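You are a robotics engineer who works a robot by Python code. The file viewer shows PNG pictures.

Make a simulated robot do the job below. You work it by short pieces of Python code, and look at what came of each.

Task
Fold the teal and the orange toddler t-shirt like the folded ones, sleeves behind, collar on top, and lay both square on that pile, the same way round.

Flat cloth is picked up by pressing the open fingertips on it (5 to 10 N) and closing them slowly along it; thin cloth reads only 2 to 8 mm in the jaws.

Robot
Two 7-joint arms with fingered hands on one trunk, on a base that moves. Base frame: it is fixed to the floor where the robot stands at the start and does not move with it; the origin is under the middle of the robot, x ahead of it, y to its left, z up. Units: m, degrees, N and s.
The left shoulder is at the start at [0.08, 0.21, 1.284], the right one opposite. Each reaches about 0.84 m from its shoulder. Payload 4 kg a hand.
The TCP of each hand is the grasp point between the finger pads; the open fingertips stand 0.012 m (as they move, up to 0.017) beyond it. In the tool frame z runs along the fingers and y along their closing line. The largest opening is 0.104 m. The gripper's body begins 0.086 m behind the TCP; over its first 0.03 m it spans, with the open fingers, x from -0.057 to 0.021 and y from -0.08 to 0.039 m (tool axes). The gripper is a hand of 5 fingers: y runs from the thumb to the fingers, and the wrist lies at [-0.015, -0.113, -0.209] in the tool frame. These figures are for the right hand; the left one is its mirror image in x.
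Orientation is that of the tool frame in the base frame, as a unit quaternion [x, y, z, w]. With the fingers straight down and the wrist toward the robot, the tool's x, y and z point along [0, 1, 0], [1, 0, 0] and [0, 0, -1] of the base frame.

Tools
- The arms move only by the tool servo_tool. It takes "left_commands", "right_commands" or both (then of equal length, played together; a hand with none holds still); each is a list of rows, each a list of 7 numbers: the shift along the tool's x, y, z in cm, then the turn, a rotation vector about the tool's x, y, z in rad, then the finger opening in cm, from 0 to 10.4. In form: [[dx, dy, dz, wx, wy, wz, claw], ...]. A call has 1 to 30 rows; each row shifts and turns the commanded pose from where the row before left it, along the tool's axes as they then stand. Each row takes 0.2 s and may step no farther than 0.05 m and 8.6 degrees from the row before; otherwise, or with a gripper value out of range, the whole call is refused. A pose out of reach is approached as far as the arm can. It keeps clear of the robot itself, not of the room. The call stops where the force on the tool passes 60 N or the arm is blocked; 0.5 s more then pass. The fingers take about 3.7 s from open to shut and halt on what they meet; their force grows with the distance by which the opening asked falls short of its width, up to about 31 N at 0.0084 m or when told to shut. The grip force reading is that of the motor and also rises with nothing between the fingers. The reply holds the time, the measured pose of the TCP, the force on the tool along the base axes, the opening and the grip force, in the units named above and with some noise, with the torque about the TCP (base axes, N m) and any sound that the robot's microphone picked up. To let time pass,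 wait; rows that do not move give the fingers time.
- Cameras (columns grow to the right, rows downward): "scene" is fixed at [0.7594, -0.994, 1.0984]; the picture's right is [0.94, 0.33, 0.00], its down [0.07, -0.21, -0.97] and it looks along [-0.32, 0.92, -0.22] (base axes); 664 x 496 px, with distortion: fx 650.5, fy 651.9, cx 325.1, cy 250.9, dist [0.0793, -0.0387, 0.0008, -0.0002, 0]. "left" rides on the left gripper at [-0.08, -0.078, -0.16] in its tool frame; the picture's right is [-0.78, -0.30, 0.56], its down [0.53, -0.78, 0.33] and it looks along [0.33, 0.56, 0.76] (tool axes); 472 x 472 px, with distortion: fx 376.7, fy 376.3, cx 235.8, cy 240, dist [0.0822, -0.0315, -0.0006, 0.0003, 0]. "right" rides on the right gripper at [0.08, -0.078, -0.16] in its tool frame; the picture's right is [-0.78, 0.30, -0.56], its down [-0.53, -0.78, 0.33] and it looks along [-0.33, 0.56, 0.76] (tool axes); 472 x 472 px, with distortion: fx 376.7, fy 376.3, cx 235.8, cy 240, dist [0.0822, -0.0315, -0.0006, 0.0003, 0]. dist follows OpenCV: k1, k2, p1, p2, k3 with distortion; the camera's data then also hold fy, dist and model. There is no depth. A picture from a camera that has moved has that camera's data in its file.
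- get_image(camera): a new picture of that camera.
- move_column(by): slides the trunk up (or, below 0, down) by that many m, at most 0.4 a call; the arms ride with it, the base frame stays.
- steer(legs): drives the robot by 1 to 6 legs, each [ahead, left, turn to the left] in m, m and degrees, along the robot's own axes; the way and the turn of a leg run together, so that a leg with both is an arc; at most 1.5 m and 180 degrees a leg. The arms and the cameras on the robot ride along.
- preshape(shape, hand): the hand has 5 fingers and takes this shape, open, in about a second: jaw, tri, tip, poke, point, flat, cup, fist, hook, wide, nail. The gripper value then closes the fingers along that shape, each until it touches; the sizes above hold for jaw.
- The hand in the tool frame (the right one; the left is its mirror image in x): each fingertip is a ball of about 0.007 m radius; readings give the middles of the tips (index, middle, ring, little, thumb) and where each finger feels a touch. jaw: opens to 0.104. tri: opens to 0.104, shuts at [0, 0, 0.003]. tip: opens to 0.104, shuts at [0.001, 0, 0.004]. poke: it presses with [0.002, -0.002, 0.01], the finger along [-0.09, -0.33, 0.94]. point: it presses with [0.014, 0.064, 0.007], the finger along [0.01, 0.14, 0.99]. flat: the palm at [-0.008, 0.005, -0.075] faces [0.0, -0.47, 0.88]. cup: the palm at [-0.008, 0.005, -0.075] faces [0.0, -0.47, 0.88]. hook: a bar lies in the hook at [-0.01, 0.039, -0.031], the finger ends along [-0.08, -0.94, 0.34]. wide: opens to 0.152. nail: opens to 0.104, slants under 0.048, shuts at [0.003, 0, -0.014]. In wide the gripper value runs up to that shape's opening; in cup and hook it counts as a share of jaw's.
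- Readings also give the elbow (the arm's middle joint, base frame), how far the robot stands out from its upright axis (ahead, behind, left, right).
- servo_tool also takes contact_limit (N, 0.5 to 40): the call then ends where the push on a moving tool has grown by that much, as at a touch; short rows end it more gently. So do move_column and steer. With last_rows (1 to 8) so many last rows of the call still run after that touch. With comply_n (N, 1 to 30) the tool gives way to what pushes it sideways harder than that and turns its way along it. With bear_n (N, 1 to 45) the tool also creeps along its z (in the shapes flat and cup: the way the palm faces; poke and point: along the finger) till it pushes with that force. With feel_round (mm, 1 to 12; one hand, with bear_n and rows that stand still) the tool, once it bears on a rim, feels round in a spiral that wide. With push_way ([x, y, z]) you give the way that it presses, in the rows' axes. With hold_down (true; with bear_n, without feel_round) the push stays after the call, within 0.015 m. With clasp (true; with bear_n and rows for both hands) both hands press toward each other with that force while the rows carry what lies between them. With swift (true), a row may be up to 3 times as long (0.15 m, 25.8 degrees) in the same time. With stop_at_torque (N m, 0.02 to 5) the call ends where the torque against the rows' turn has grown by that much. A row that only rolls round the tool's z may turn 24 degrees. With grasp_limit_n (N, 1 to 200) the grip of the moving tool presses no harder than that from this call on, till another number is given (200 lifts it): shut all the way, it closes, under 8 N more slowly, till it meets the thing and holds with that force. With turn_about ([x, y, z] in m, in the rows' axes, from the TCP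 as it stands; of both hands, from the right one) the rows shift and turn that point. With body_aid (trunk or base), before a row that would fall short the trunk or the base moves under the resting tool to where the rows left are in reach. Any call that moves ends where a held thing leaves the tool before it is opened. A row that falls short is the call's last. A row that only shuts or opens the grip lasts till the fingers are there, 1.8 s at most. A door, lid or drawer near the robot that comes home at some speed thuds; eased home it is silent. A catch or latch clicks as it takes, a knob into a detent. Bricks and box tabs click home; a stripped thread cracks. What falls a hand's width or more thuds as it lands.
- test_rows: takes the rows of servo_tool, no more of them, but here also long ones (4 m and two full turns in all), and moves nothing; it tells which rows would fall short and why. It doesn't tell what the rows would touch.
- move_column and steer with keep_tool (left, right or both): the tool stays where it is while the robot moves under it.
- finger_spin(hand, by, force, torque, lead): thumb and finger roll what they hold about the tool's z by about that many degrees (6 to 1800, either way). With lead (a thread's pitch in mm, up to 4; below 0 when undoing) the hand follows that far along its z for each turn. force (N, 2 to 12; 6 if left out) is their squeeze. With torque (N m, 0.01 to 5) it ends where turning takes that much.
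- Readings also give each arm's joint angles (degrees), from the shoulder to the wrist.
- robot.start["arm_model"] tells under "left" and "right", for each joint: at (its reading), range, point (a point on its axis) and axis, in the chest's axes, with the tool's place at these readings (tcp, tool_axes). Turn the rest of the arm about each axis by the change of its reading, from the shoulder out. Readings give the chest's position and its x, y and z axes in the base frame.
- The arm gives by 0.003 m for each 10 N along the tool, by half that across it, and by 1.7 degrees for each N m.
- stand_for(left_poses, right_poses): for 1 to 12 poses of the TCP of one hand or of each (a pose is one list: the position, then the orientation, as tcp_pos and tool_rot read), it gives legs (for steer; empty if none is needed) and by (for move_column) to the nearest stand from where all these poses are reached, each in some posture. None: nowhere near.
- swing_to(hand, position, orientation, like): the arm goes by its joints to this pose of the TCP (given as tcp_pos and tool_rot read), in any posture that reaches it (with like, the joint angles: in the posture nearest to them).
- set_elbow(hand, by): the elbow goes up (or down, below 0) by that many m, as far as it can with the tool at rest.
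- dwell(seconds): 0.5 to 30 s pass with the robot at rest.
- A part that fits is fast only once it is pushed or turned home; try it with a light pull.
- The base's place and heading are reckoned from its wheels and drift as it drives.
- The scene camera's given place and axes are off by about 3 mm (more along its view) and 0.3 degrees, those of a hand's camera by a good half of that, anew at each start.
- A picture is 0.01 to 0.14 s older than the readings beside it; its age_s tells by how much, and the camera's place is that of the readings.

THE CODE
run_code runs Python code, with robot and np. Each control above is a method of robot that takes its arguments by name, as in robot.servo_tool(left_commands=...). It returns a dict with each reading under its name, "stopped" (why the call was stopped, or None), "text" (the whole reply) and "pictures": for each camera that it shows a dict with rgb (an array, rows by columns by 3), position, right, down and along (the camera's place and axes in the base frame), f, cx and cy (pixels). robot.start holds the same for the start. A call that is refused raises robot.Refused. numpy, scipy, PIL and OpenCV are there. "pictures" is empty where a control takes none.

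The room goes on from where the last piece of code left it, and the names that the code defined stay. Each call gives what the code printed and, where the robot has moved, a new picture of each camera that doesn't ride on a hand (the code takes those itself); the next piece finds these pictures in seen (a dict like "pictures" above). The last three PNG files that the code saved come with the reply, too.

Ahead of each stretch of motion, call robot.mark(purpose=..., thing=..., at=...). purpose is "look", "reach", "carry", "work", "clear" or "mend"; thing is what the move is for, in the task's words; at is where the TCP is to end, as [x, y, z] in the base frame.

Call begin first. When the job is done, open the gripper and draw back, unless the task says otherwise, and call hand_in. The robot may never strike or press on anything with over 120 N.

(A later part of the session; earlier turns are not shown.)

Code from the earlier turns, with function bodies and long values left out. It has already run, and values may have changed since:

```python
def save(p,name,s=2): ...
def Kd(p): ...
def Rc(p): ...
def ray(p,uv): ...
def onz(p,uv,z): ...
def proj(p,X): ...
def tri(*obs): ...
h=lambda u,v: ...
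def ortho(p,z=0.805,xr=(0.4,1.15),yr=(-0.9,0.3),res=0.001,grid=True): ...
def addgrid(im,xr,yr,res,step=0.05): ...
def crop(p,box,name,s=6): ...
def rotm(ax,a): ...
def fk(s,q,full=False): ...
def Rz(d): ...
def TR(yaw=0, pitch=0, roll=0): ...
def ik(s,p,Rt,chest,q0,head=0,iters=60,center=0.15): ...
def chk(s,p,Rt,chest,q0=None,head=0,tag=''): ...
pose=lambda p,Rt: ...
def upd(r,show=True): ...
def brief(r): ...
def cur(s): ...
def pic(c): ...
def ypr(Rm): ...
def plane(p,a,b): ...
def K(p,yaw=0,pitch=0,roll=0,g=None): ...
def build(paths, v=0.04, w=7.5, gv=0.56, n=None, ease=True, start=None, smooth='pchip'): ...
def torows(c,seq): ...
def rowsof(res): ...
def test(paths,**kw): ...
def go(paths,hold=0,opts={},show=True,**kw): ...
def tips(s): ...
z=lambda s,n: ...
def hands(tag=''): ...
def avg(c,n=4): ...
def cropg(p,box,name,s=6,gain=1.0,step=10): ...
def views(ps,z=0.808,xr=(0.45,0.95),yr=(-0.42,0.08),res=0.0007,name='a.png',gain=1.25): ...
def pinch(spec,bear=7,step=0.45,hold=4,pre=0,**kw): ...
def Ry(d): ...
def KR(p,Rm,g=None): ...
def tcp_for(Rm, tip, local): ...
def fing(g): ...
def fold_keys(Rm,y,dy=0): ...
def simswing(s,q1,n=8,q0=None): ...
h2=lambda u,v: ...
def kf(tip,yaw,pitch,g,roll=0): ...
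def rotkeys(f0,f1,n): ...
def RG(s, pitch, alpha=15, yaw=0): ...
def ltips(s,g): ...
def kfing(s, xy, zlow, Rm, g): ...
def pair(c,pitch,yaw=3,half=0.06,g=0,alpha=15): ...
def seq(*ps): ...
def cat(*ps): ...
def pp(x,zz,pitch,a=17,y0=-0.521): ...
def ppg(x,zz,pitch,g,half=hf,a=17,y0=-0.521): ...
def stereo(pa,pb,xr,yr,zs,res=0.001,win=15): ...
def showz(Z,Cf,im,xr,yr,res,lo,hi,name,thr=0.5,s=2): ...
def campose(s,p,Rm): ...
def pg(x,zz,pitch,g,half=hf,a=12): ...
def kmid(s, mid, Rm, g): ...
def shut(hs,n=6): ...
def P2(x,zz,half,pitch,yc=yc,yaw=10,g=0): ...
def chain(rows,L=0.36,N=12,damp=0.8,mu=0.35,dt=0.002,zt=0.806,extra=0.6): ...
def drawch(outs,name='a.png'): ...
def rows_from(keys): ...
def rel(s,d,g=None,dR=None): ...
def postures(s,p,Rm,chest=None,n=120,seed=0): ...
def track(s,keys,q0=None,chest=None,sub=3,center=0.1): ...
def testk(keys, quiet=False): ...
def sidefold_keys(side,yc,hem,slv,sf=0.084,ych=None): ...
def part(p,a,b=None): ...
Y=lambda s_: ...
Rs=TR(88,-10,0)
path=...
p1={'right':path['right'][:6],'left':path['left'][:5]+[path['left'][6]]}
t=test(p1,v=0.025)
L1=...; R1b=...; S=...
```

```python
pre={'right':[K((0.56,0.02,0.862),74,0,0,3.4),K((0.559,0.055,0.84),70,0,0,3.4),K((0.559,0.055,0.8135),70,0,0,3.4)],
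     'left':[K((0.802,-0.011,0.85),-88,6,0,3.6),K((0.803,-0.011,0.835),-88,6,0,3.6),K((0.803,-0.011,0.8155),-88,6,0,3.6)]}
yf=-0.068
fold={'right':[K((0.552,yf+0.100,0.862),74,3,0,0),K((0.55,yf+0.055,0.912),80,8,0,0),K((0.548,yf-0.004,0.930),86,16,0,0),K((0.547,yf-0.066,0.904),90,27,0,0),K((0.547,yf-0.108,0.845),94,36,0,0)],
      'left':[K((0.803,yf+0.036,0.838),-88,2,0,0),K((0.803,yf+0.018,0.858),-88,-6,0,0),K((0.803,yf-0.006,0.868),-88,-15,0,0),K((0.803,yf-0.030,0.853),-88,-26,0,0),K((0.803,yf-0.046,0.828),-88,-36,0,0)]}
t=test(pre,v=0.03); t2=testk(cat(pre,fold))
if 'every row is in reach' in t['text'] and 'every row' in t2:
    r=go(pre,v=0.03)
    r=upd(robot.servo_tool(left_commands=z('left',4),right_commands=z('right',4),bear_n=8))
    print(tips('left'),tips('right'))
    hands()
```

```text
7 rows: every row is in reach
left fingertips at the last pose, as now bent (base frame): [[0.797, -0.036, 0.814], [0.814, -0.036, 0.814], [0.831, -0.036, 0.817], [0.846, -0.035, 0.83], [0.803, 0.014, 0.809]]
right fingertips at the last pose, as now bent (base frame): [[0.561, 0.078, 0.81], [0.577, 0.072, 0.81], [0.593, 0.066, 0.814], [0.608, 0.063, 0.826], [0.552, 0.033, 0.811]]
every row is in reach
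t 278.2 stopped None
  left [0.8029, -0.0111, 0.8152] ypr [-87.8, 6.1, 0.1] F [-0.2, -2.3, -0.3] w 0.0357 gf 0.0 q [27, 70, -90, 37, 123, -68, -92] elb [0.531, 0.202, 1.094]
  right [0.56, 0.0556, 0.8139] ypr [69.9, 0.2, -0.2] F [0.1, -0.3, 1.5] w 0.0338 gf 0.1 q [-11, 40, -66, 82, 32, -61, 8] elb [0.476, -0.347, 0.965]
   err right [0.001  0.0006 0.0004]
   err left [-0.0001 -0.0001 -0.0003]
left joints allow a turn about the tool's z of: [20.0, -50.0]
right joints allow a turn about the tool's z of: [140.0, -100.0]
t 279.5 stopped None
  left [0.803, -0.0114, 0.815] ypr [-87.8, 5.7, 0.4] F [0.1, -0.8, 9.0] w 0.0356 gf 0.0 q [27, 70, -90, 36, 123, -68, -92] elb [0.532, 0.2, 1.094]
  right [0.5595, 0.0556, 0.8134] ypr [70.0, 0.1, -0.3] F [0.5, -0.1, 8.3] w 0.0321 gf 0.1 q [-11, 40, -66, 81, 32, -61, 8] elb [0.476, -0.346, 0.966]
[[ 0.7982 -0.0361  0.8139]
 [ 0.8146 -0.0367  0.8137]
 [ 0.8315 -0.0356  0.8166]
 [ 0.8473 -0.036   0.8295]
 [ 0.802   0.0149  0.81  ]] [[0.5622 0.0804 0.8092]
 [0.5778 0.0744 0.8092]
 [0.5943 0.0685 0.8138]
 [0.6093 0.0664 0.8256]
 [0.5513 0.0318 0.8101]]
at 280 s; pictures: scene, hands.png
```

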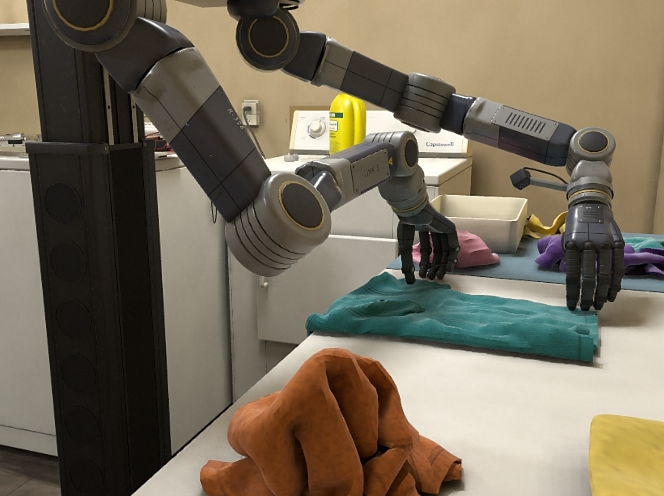

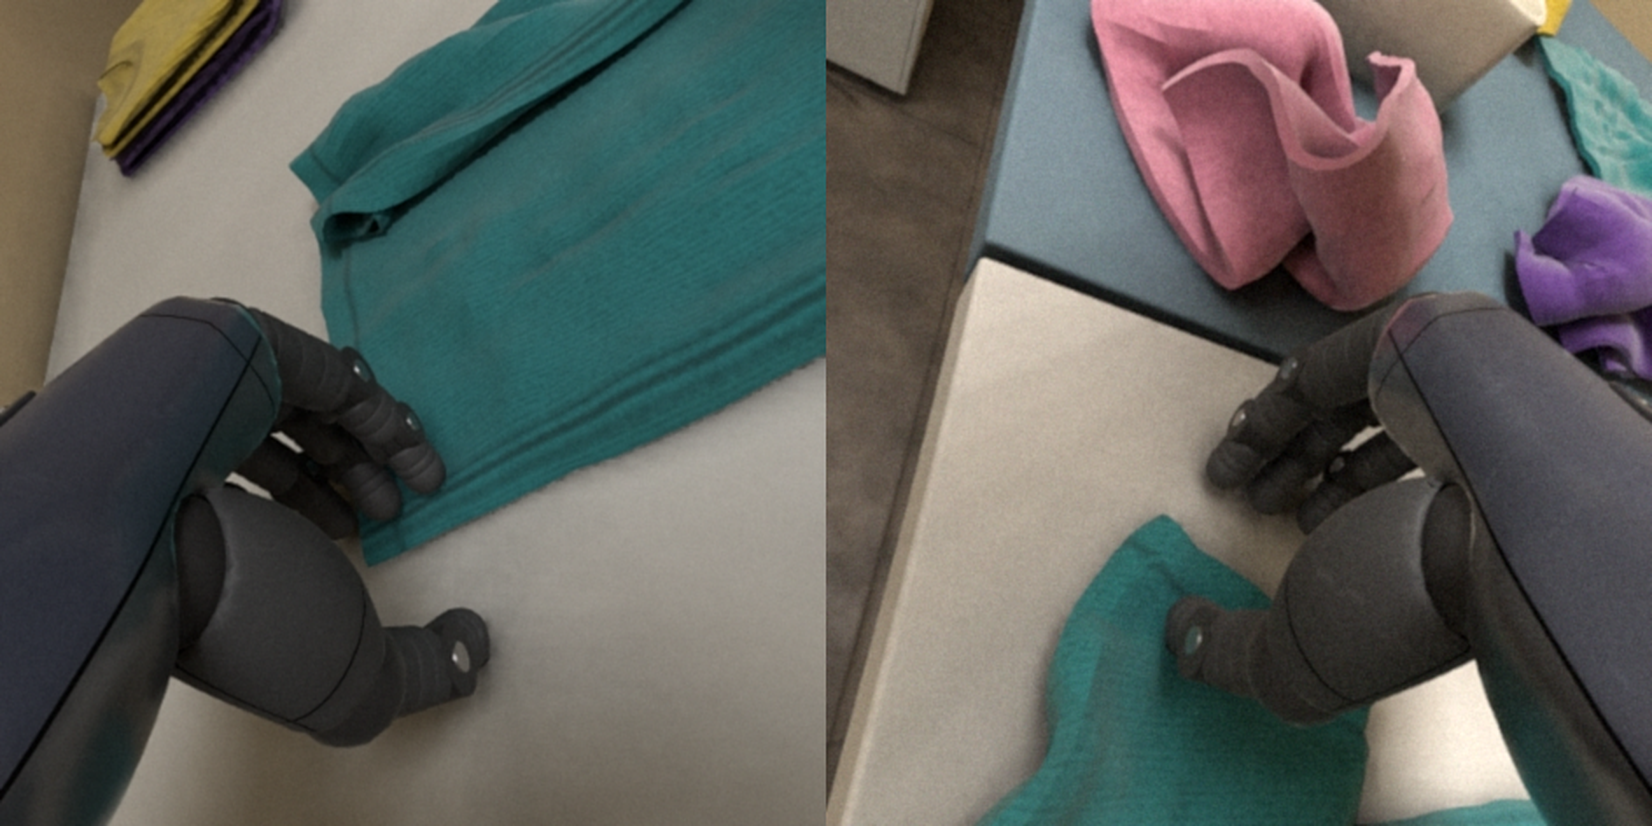

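```python
r=pinch({'left':+1,'right':-1},bear=8,hold=5)
print(tips('left'),tips('right'))
hands()
```

```text
t 282.6 stopped None
  left [0.8044, -0.0288, 0.8128] ypr [-87.8, 6.4, 0.3] F [1.3, -2.8, 7.5] w 0.0 gf 31.2 q [25, 69, -89, 36, 122, -67, -91] elb [0.534, 0.192, 1.091]
  right [0.5563, 0.0422, 0.8123] ypr [69.7, 0.7, 0.0] F [3.1, -0.7, 9.9] w 0.0052 gf 31.1 q [-7, 38, -67, 84, 31, -62, 7] elb [0.467, -0.359, 0.957]
['right_touch: [[0.0105, 0.0125, 0.0109], -, -, -, -]']
[[ 0.7978 -0.0346  0.808 ]
 [ 0.8146 -0.0317  0.8089]
 [ 0.8321 -0.027   0.8118]
 [ 0.8464 -0.0278  0.8244]
 [ 0.8054 -0.0306  0.8107]] [[0.5546 0.0553 0.8087]
 [0.5691 0.0444 0.8101]
 [0.5843 0.0367 0.8113]
 [0.5986 0.0327 0.8245]
 [0.5566 0.0436 0.8149]]
at 284 s; pictures: scene, hands.png
```

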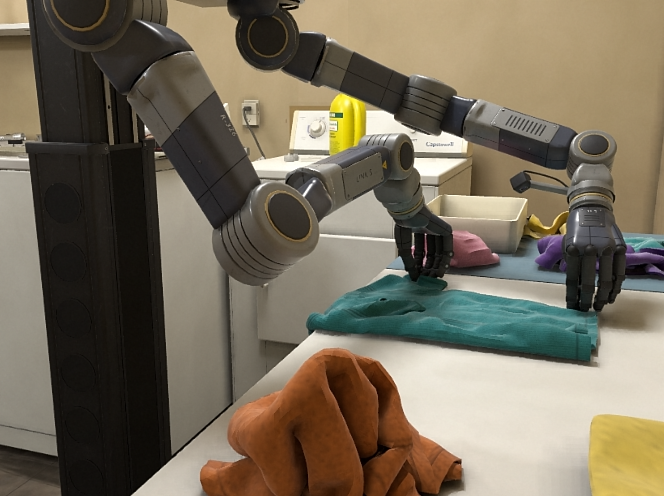

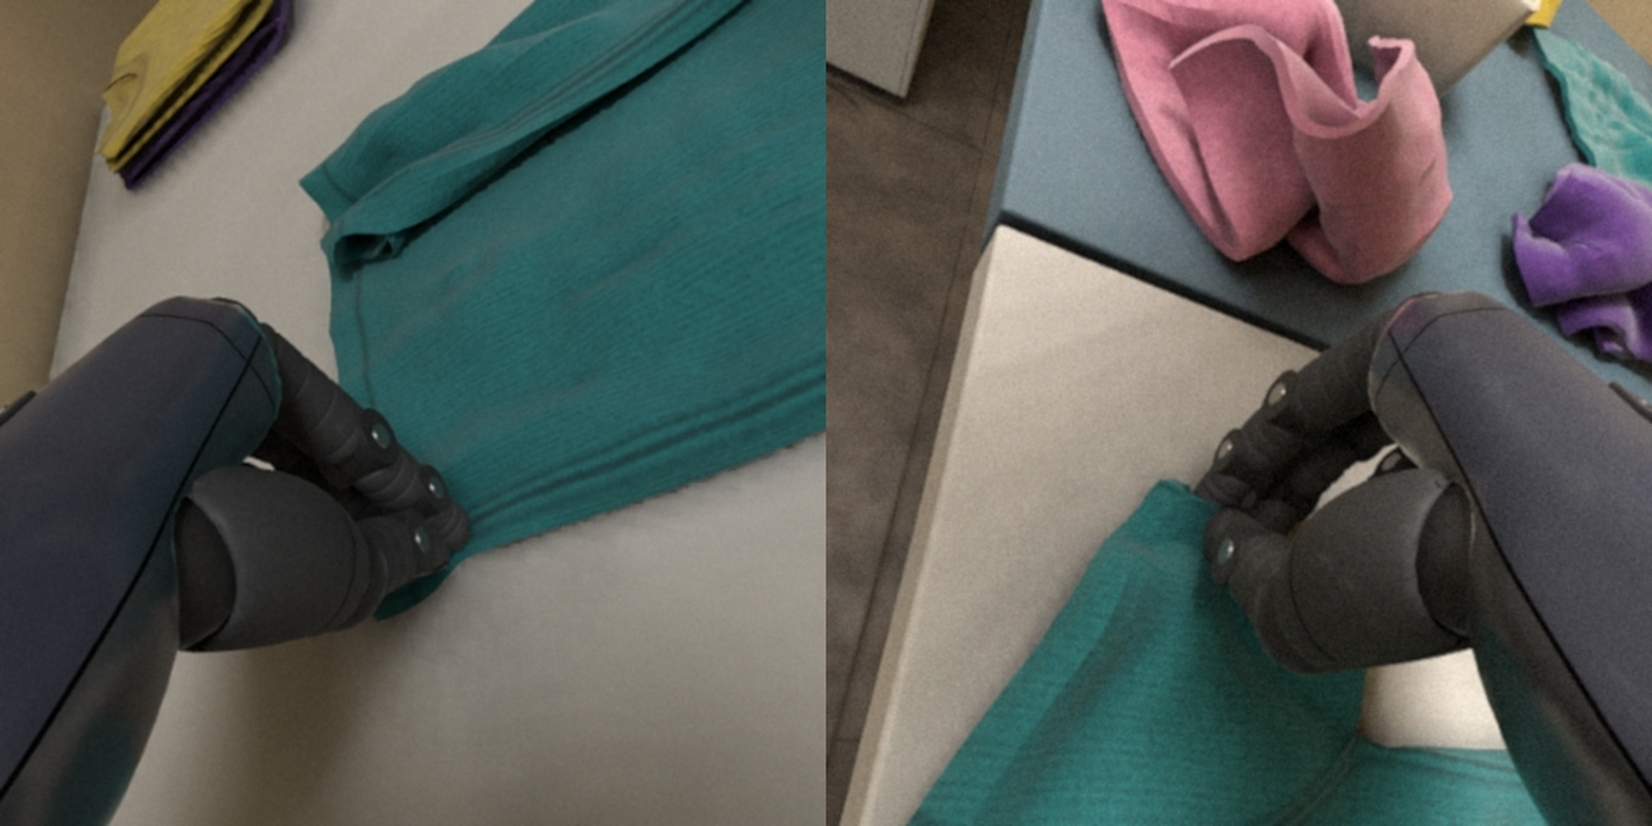

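```python
L1=avg('left',6); cropg(L1,(190,260,310,370),'b.png',s=9,gain=2.2)
```

```text
at 289 s; pictures: b.png
```

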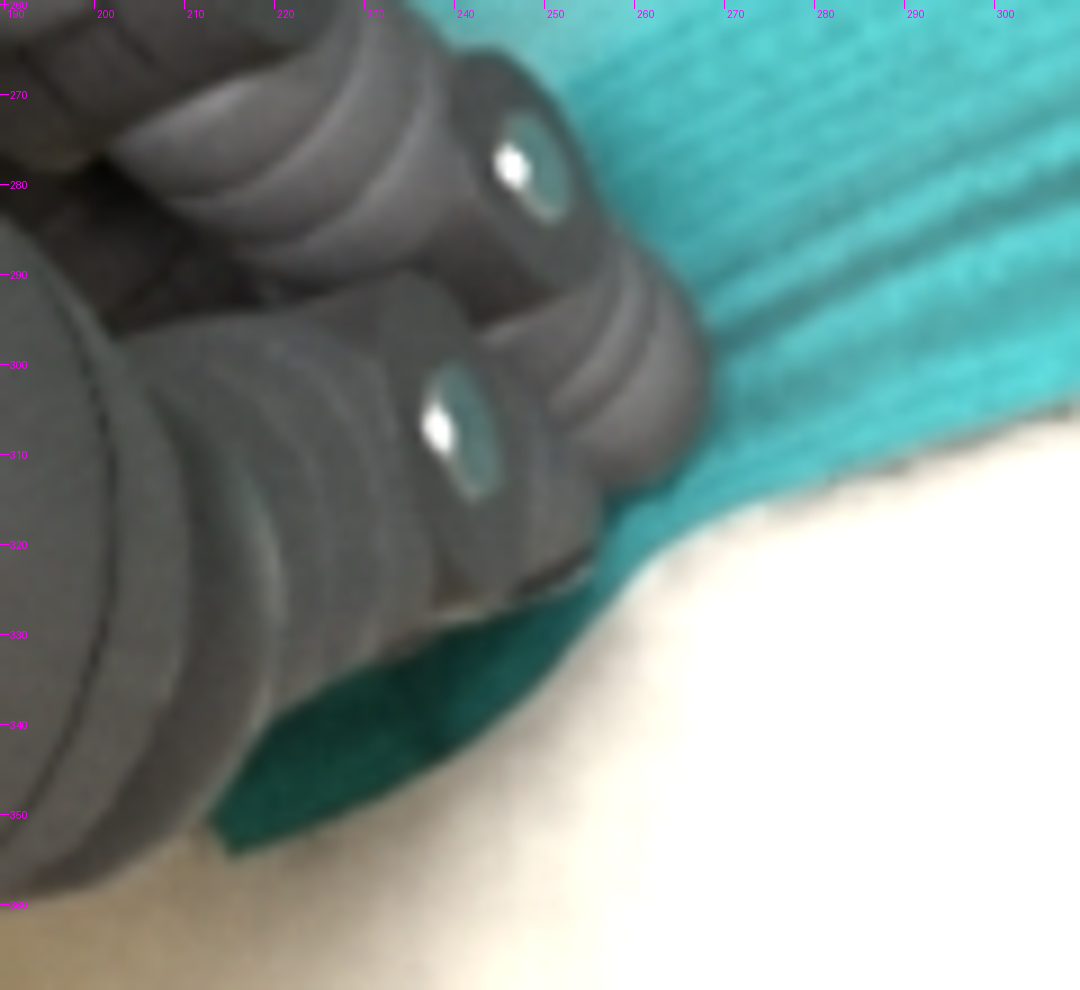

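```python
pl=cur('left')[0]
pa={'left':[K(pl+[0,0,0.012],-88,5,0,0.8),K((0.797,-0.030,0.83),-88,2,0,3.5),K((0.79,-0.031,0.826),-88,0,0,5.2),K((0.79,-0.031,0.8165),-88,0,0,5.2)]}
robot.mark(purpose='mend',thing='teal t-shirt left hem corner',at=[0.79,-0.031,0.815])
r=go(pa,v=0.02,hold=1); print(tips('left'))
if not r['stopped']:
    robot.mark(purpose='work',thing='teal t-shirt: fold the left side in',at=[0.547,-0.176,0.845])
    r=go({'right':fold['right'][:3]},v=0.025)
    hands(); S=avg('scene',3); cropg(S,(280,200,640,420),'b.png',s=4,gain=1.3,step=20)
```

```text
t 291.9 stopped None
  left [0.7881, -0.0308, 0.8137] ypr [-88.2, -0.1, -0.6] F [-0.4, -1.7, 1.6] w 0.0504 gf 0.1 q [27, 71, -93, 45, 116, -65, -82] elb [0.534, 0.201, 1.102]
  right [0.5563, 0.0422, 0.8123] ypr [69.8, 0.6, -0.0] F [3.4, -1.3, 9.6] w 0.005 gf 31.3 q [-7, 38, -67, 84, 31, -62, 7] elb [0.466, -0.359, 0.957]
   err left [-0.0019  0.0002 -0.0028]
left joints allow a turn about the tool's z of: [30.0, -40.0]
[[ 0.7828 -0.0621  0.8101]
 [ 0.7999 -0.0635  0.8089]
 [ 0.8162 -0.0637  0.8122]
 [ 0.832  -0.0652  0.8264]
 [ 0.7874  0.0034  0.8109]]
t 294.7 stopped None
  left [0.7886, -0.0309, 0.8137] ypr [-88.2, 0.1, -0.5] F [-0.4, -1.6, 2.4] w 0.0519 gf 0.1 q [27, 71, -93, 45, 116, -65, -82] elb [0.534, 0.201, 1.101]
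  right [0.5466, -0.0716, 0.926] ypr [86.1, 15.6, 0.1] F [0.7, -1.3, 0.0] w 0.0029 gf 30.9 q [28, 30, -68, 111, 59, -73, -29] elb [0.406, -0.449, 0.936]
   err right [-0.0014  0.0004 -0.004 ]
right joints allow a turn about the tool's z of: [100.0, -180.0]
at 295 s; pictures: scene, hands.png, b.png
```

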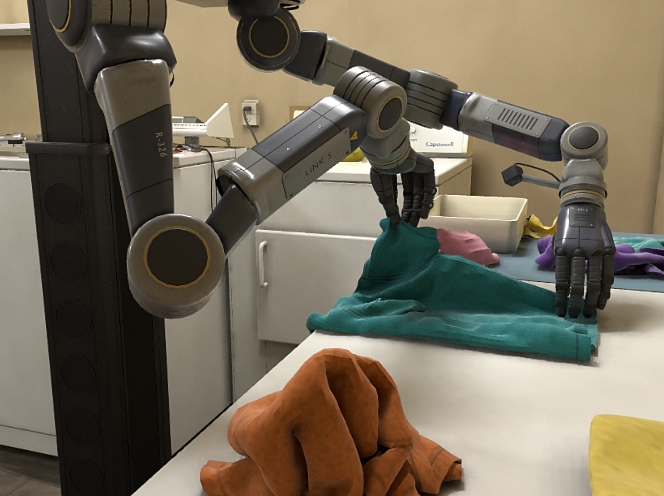

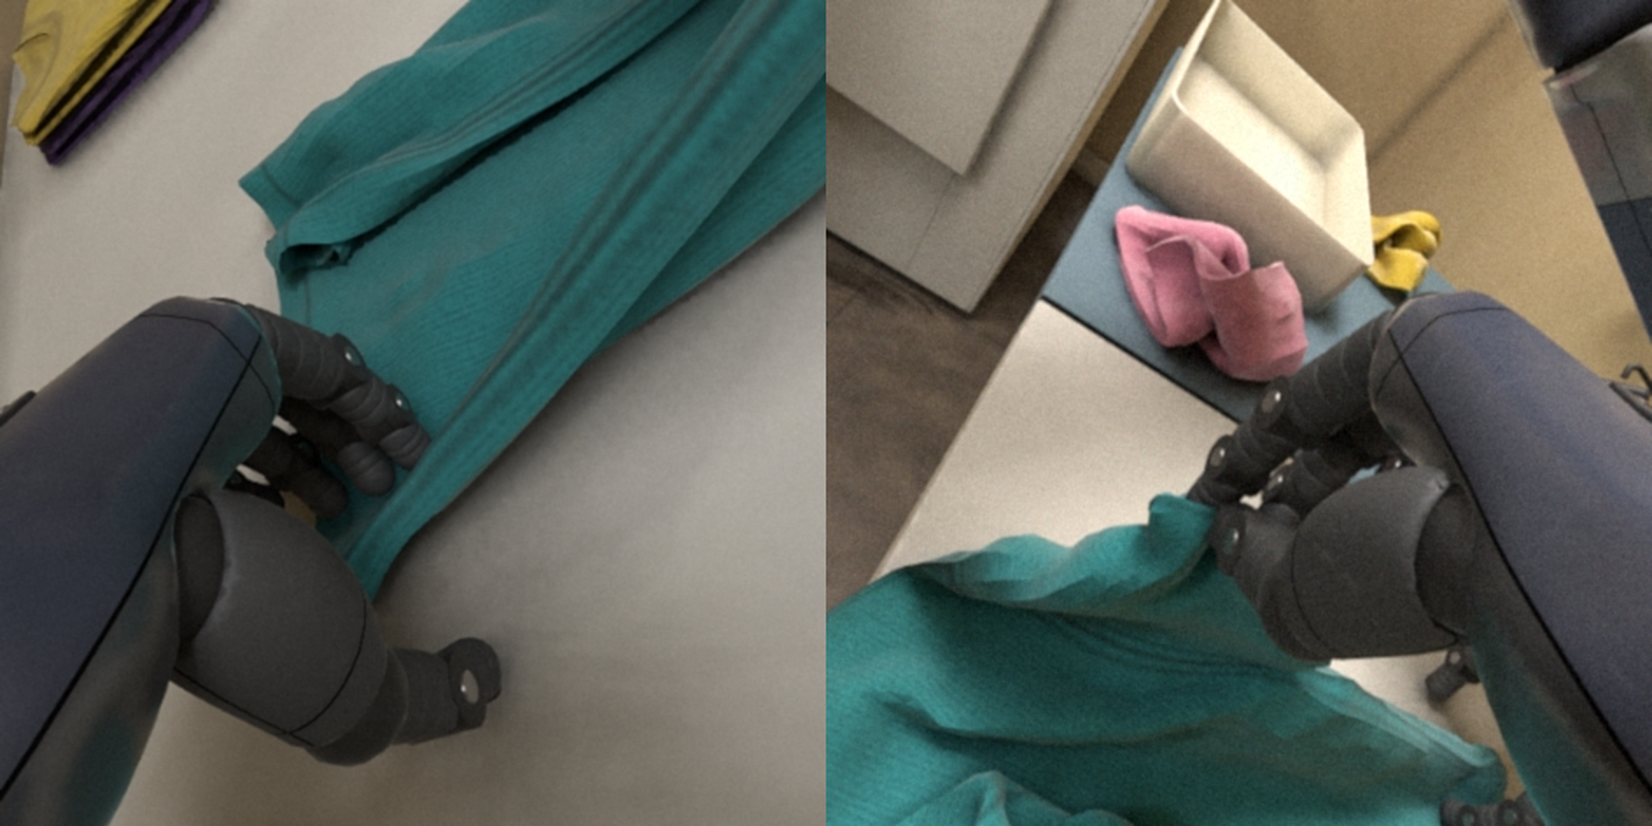

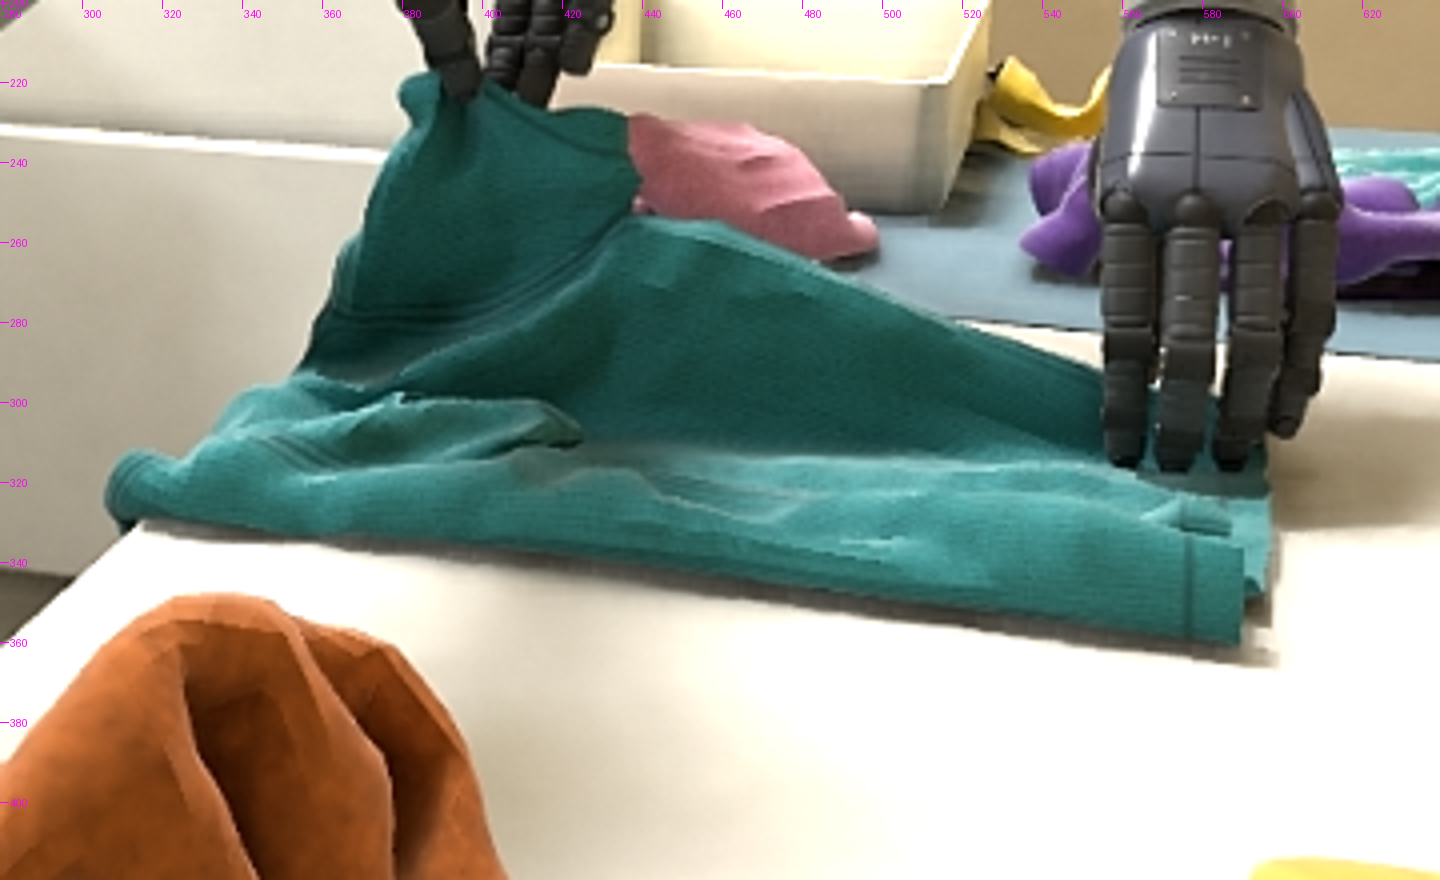

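```python
pa={'left':[K((0.790,-0.038,0.8155),-88,2,0,3.2),K((0.792,-0.044,0.820),-88,3,0,1.4),K((0.792,-0.046,0.822),-88,3,0,0.9)]}
r=go(pa,v=0.02,ease=False,show=False); r=shut(['left'],5); print(tips('left'))
hands(); S=avg('scene',2); cropg(S,(280,200,640,420),'b.png',s=4,gain=1.3,step=20)
```

```text
t 299.7 stopped None
  left [0.7913, -0.0452, 0.8202] ypr [-87.8, 2.5, -0.0] F [-0.4, -1.1, -1.8] w 0.0016 gf 30.5 q [26, 70, -91, 45, 117, -64, -82] elb [0.534, 0.199, 1.097]
  right [0.5469, -0.0717, 0.9257] ypr [86.1, 15.5, 0.1] F [0.7, -1.4, 0.1] w 0.0009 gf 31.0 q [28, 30, -68, 111, 59, -73, -29] elb [0.406, -0.449, 0.936]
[[ 0.7861 -0.0533  0.8162]
 [ 0.8026 -0.0517  0.8176]
 [ 0.8189 -0.0467  0.8204]
 [ 0.835  -0.0479  0.8325]
 [ 0.7923 -0.0458  0.8204]]
at 300 s; pictures: scene, hands.png, b.png
```

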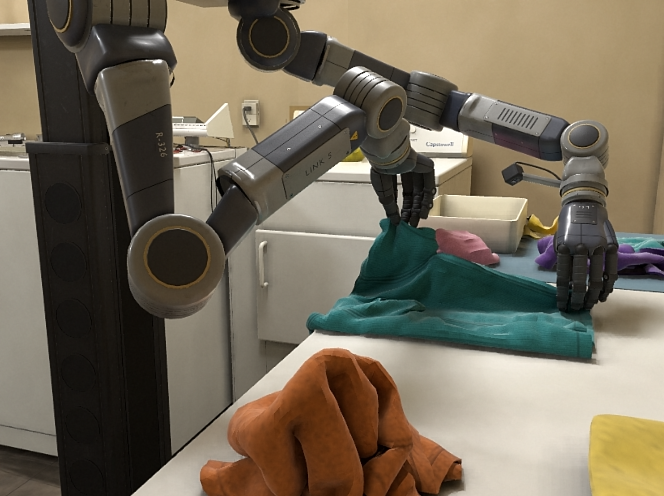

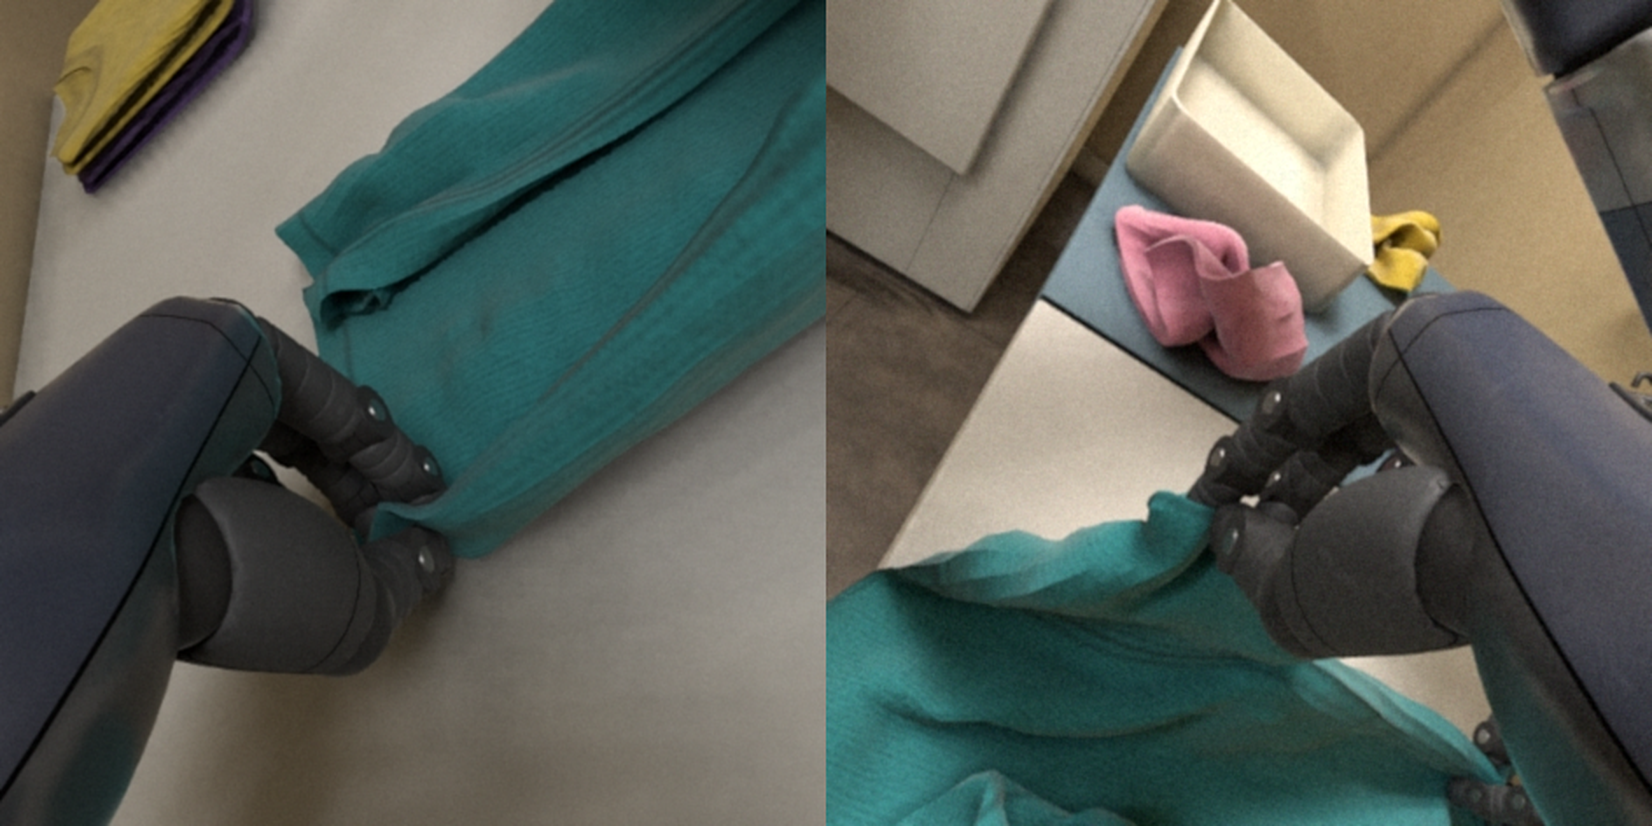

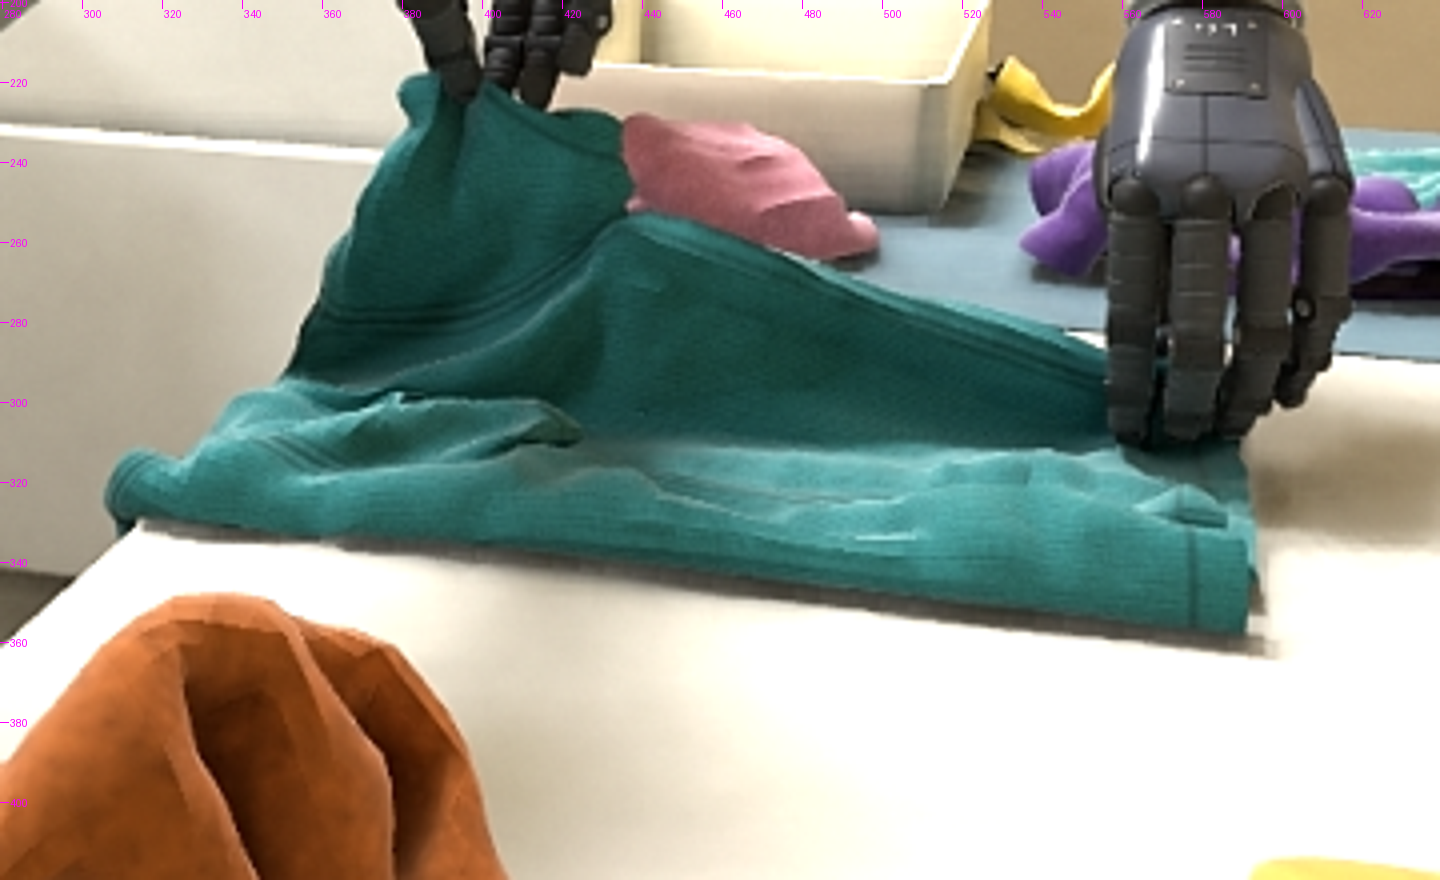

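```python
pa={'left':[K((0.797,-0.050,0.845),-88,-4,0,0),K((0.799,-0.064,0.860),-88,-14,0,0),K((0.80,-0.086,0.849),-88,-26,0,0),K((0.80,-0.099,0.828),-88,-36,0,0)],
    'right':[K((0.547,-0.073,0.928),86,16,0,0),K((0.547,-0.085,0.927),87,19,0,0),K((0.546,-0.136,0.902),90,28,0,0),K((0.545,-0.176,0.848),94,36,0,0)]}
t=test(pa,v=0.025)
if 'every row is in reach' in t['text']:
    r=go(pa,v=0.025)
    hands(); S=avg('scene',3); cropg(S,(280,200,640,420),'b.png',s=4,gain=1.3,step=20)
    L1=avg('left',3); R1b=avg('right',3)
    views([L1,R1b],z=0.818,xr=(0.42,0.88),yr=(-0.30,0.12),res=0.0005,name='a.png',gain=1.5)
```

```text
9 rows: every row is in reach
left fingertips at the last pose, as now bent (base frame): [[0.794, -0.103, 0.82], [0.811, -0.102, 0.821], [0.827, -0.1, 0.826], [0.844, -0.109, 0.834], [0.801, -0.099, 0.828]]
right fingertips at the last pose, as now bent (base frame): [[0.536, -0.166, 0.849], [0.555, -0.168, 0.849], [0.573, -0.171, 0.848], [0.587, -0.177, 0.859], [0.545, -0.174, 0.851]]
t 302.7 stopped None
  left [0.8, -0.0986, 0.8277] ypr [-88.2, -36.3, 0.2] F [1.1, -1.3, -2.8] w 0.0013 gf 31.2 q [-6, 80, -107, 28, 101, -73, -54] elb [0.586, 0.047, 1.155]
  right [0.5454, -0.176, 0.8484] ypr [93.8, 36.2, 0.2] F [-0.4, -1.4, 1.6] w 0.0008 gf 30.9 q [71, 5, -70, 94, 78, -96, -85] elb [0.277, -0.388, 0.9]
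   err left [ 0.      0.0004 -0.0003]
   err right [0.0004 0.     0.0004]
left joints allow a turn about the tool's z of: [10.0, -130.0]
right joints allow a turn about the tool's z of: [120.0, -140.0]
at 310 s; pictures: scene, hands.png, b.png, a.png
```

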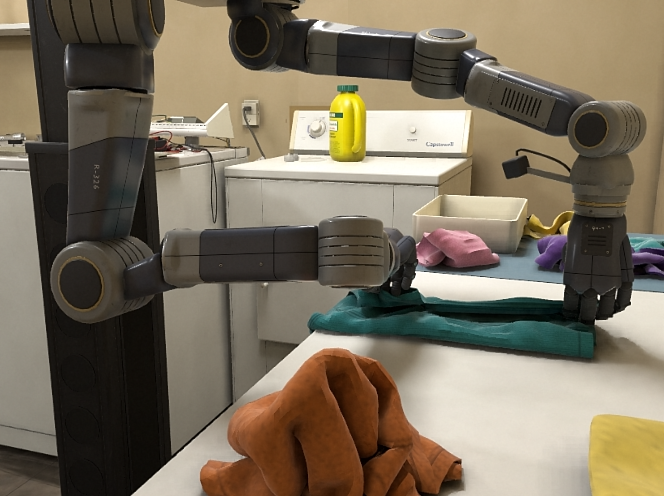

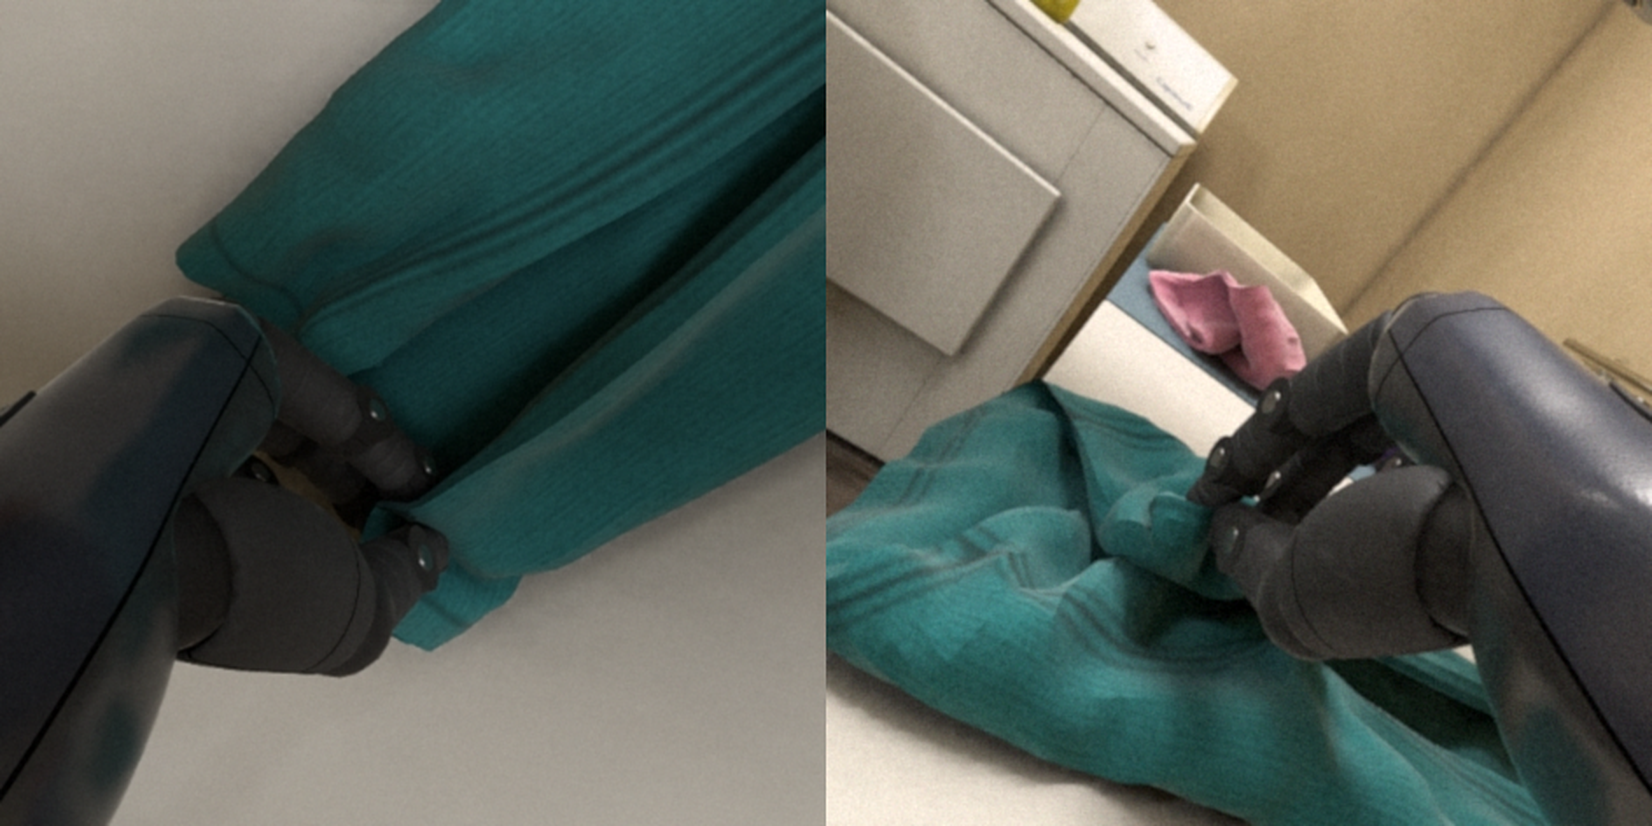

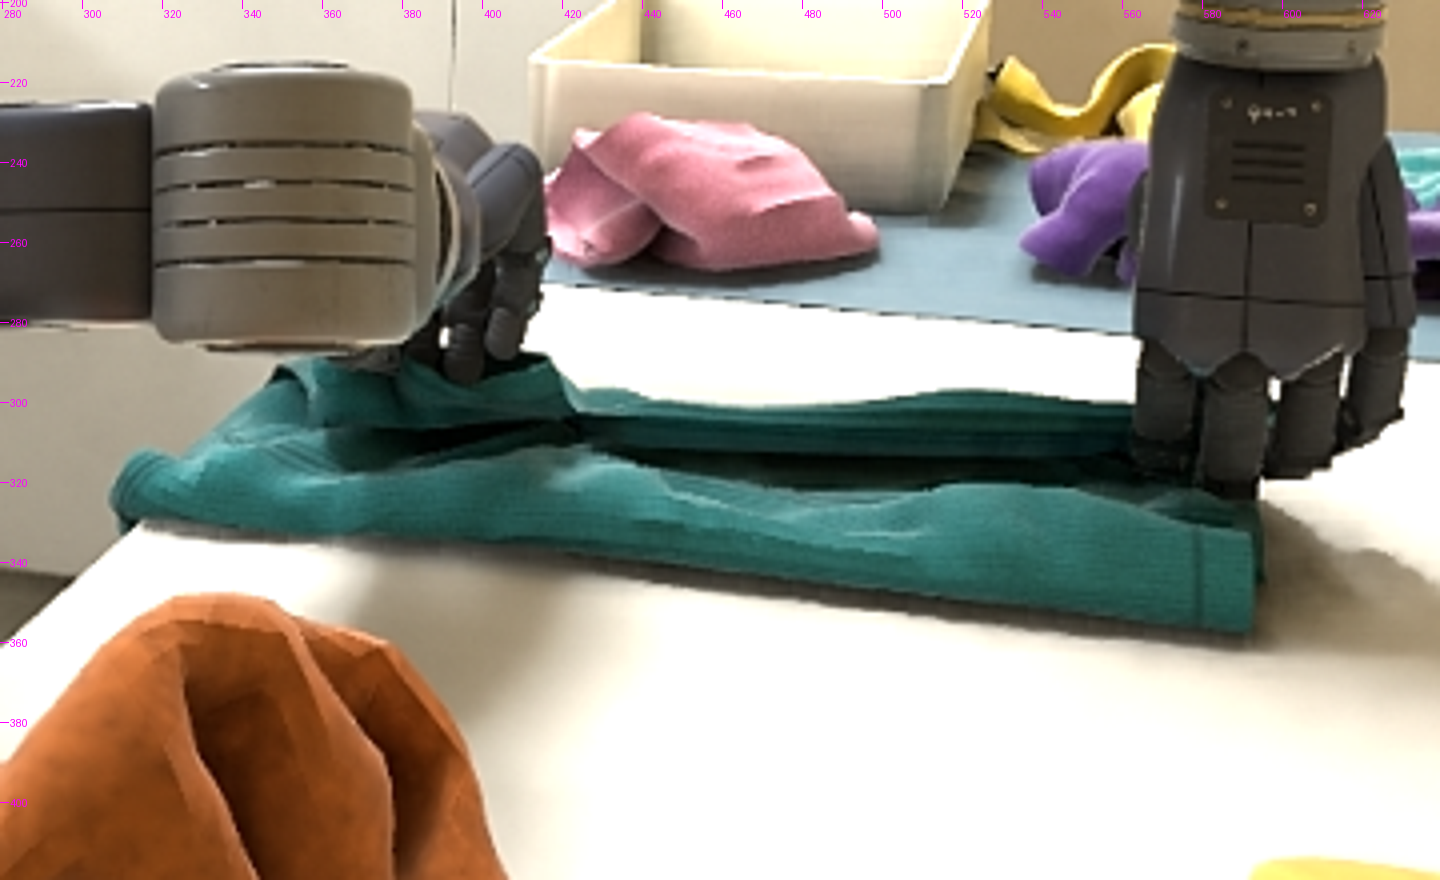

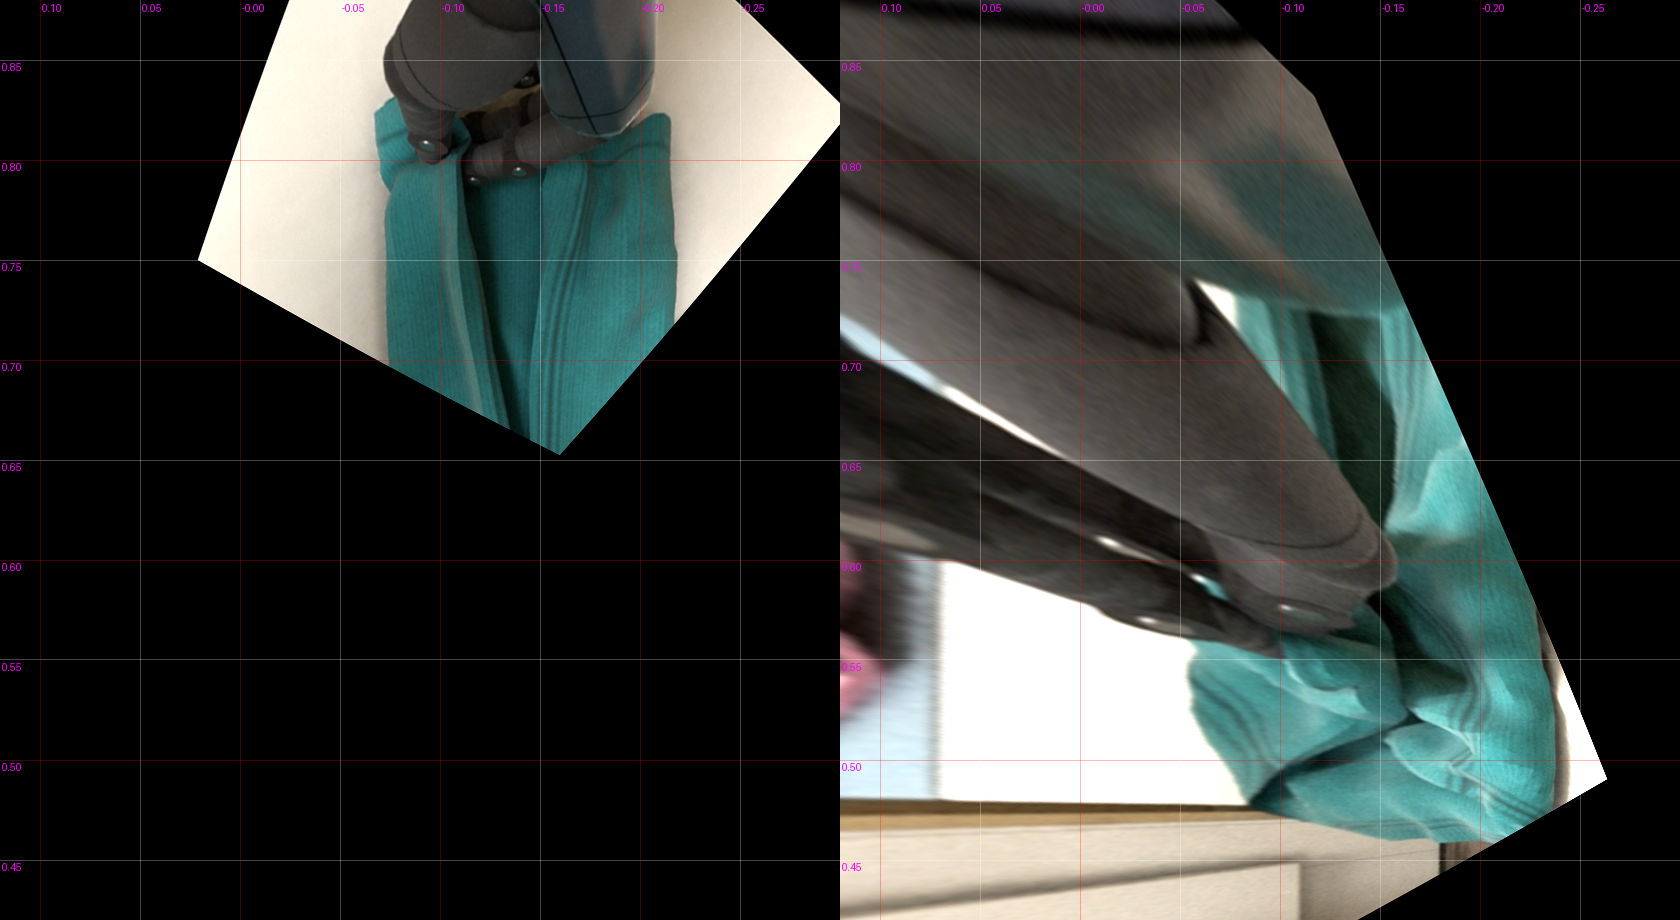

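```python
pa={'left':[K((0.801,-0.082,0.826),-88,-30,0,0),K((0.801,-0.084,0.827),-88,-24,0,1.4),K((0.801,-0.094,0.832),-88,-14,0,2.4),K((0.801,-0.10,0.865),-86,-8,0,3.0),K((0.80,-0.06,0.91),-55,0,0,3.6)],
    'right':[K((0.542,-0.165,0.843),94,32,0,0),K((0.542,-0.168,0.843),94,28,0,1.4),K((0.542,-0.180,0.846),92,18,0,2.4),K((0.548,-0.19,0.875),86,12,0,3.0),K((0.62,-0.22,0.92),55,0,0,3.6)]}
t=test(pa,v=0.03)
if 'every row is in reach' in t['text']:
    robot.mark(purpose='clear',thing='teal t-shirt left side',at=[0.62,-0.22,0.92])
    r=go(pa,v=0.03)
    hands(); S=avg('scene',2); cropg(S,(280,200,640,420),'b.png',s=4,gain=1.3,step=20)
    L1=avg('left',2); R1b=avg('right',2)
    views([L1,R1b],z=0.815,xr=(0.42,0.88),yr=(-0.32,0.04),res=0.0005,name='a.png',gain=1.5)
```

```text
13 rows: every row is in reach
left fingertips at the last pose, as now bent (base frame): [[0.801, -0.071, 0.906], [0.814, -0.06, 0.907], [0.824, -0.046, 0.91], [0.838, -0.039, 0.922], [0.802, -0.06, 0.91]]
right fingertips at the last pose, as now bent (base frame): [[0.618, -0.208, 0.914], [0.633, -0.22, 0.916], [0.644, -0.233, 0.918], [0.656, -0.24, 0.931], [0.622, -0.216, 0.921]]
t 315.8 stopped None
  left [0.8003, -0.0599, 0.9095] ypr [-54.9, 0.1, -0.3] F [-0.8, -2.4, -0.8] w 0.0349 gf 0.0 q [34, 86, -101, 72, 104, -43, -24] elb [0.527, 0.24, 1.181]
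  right [0.6197, -0.2199, 0.9197] ypr [55.2, -0.1, 0.1] F [0.0, -0.9, -0.5] w 0.0333 gf 0.0 q [42, 33, -62, 115, 46, -90, -13] elb [0.391, -0.479, 0.942]
   err left [ 0.0003  0.0001 -0.0005]
   err right [-0.0003  0.0001 -0.0003]
left joints allow a turn about the tool's z of: [70.0, -10.0]
right joints allow a turn about the tool's z of: [70.0, -190.0]
at 316 s; pictures: scene, hands.png, b.png, a.png
```

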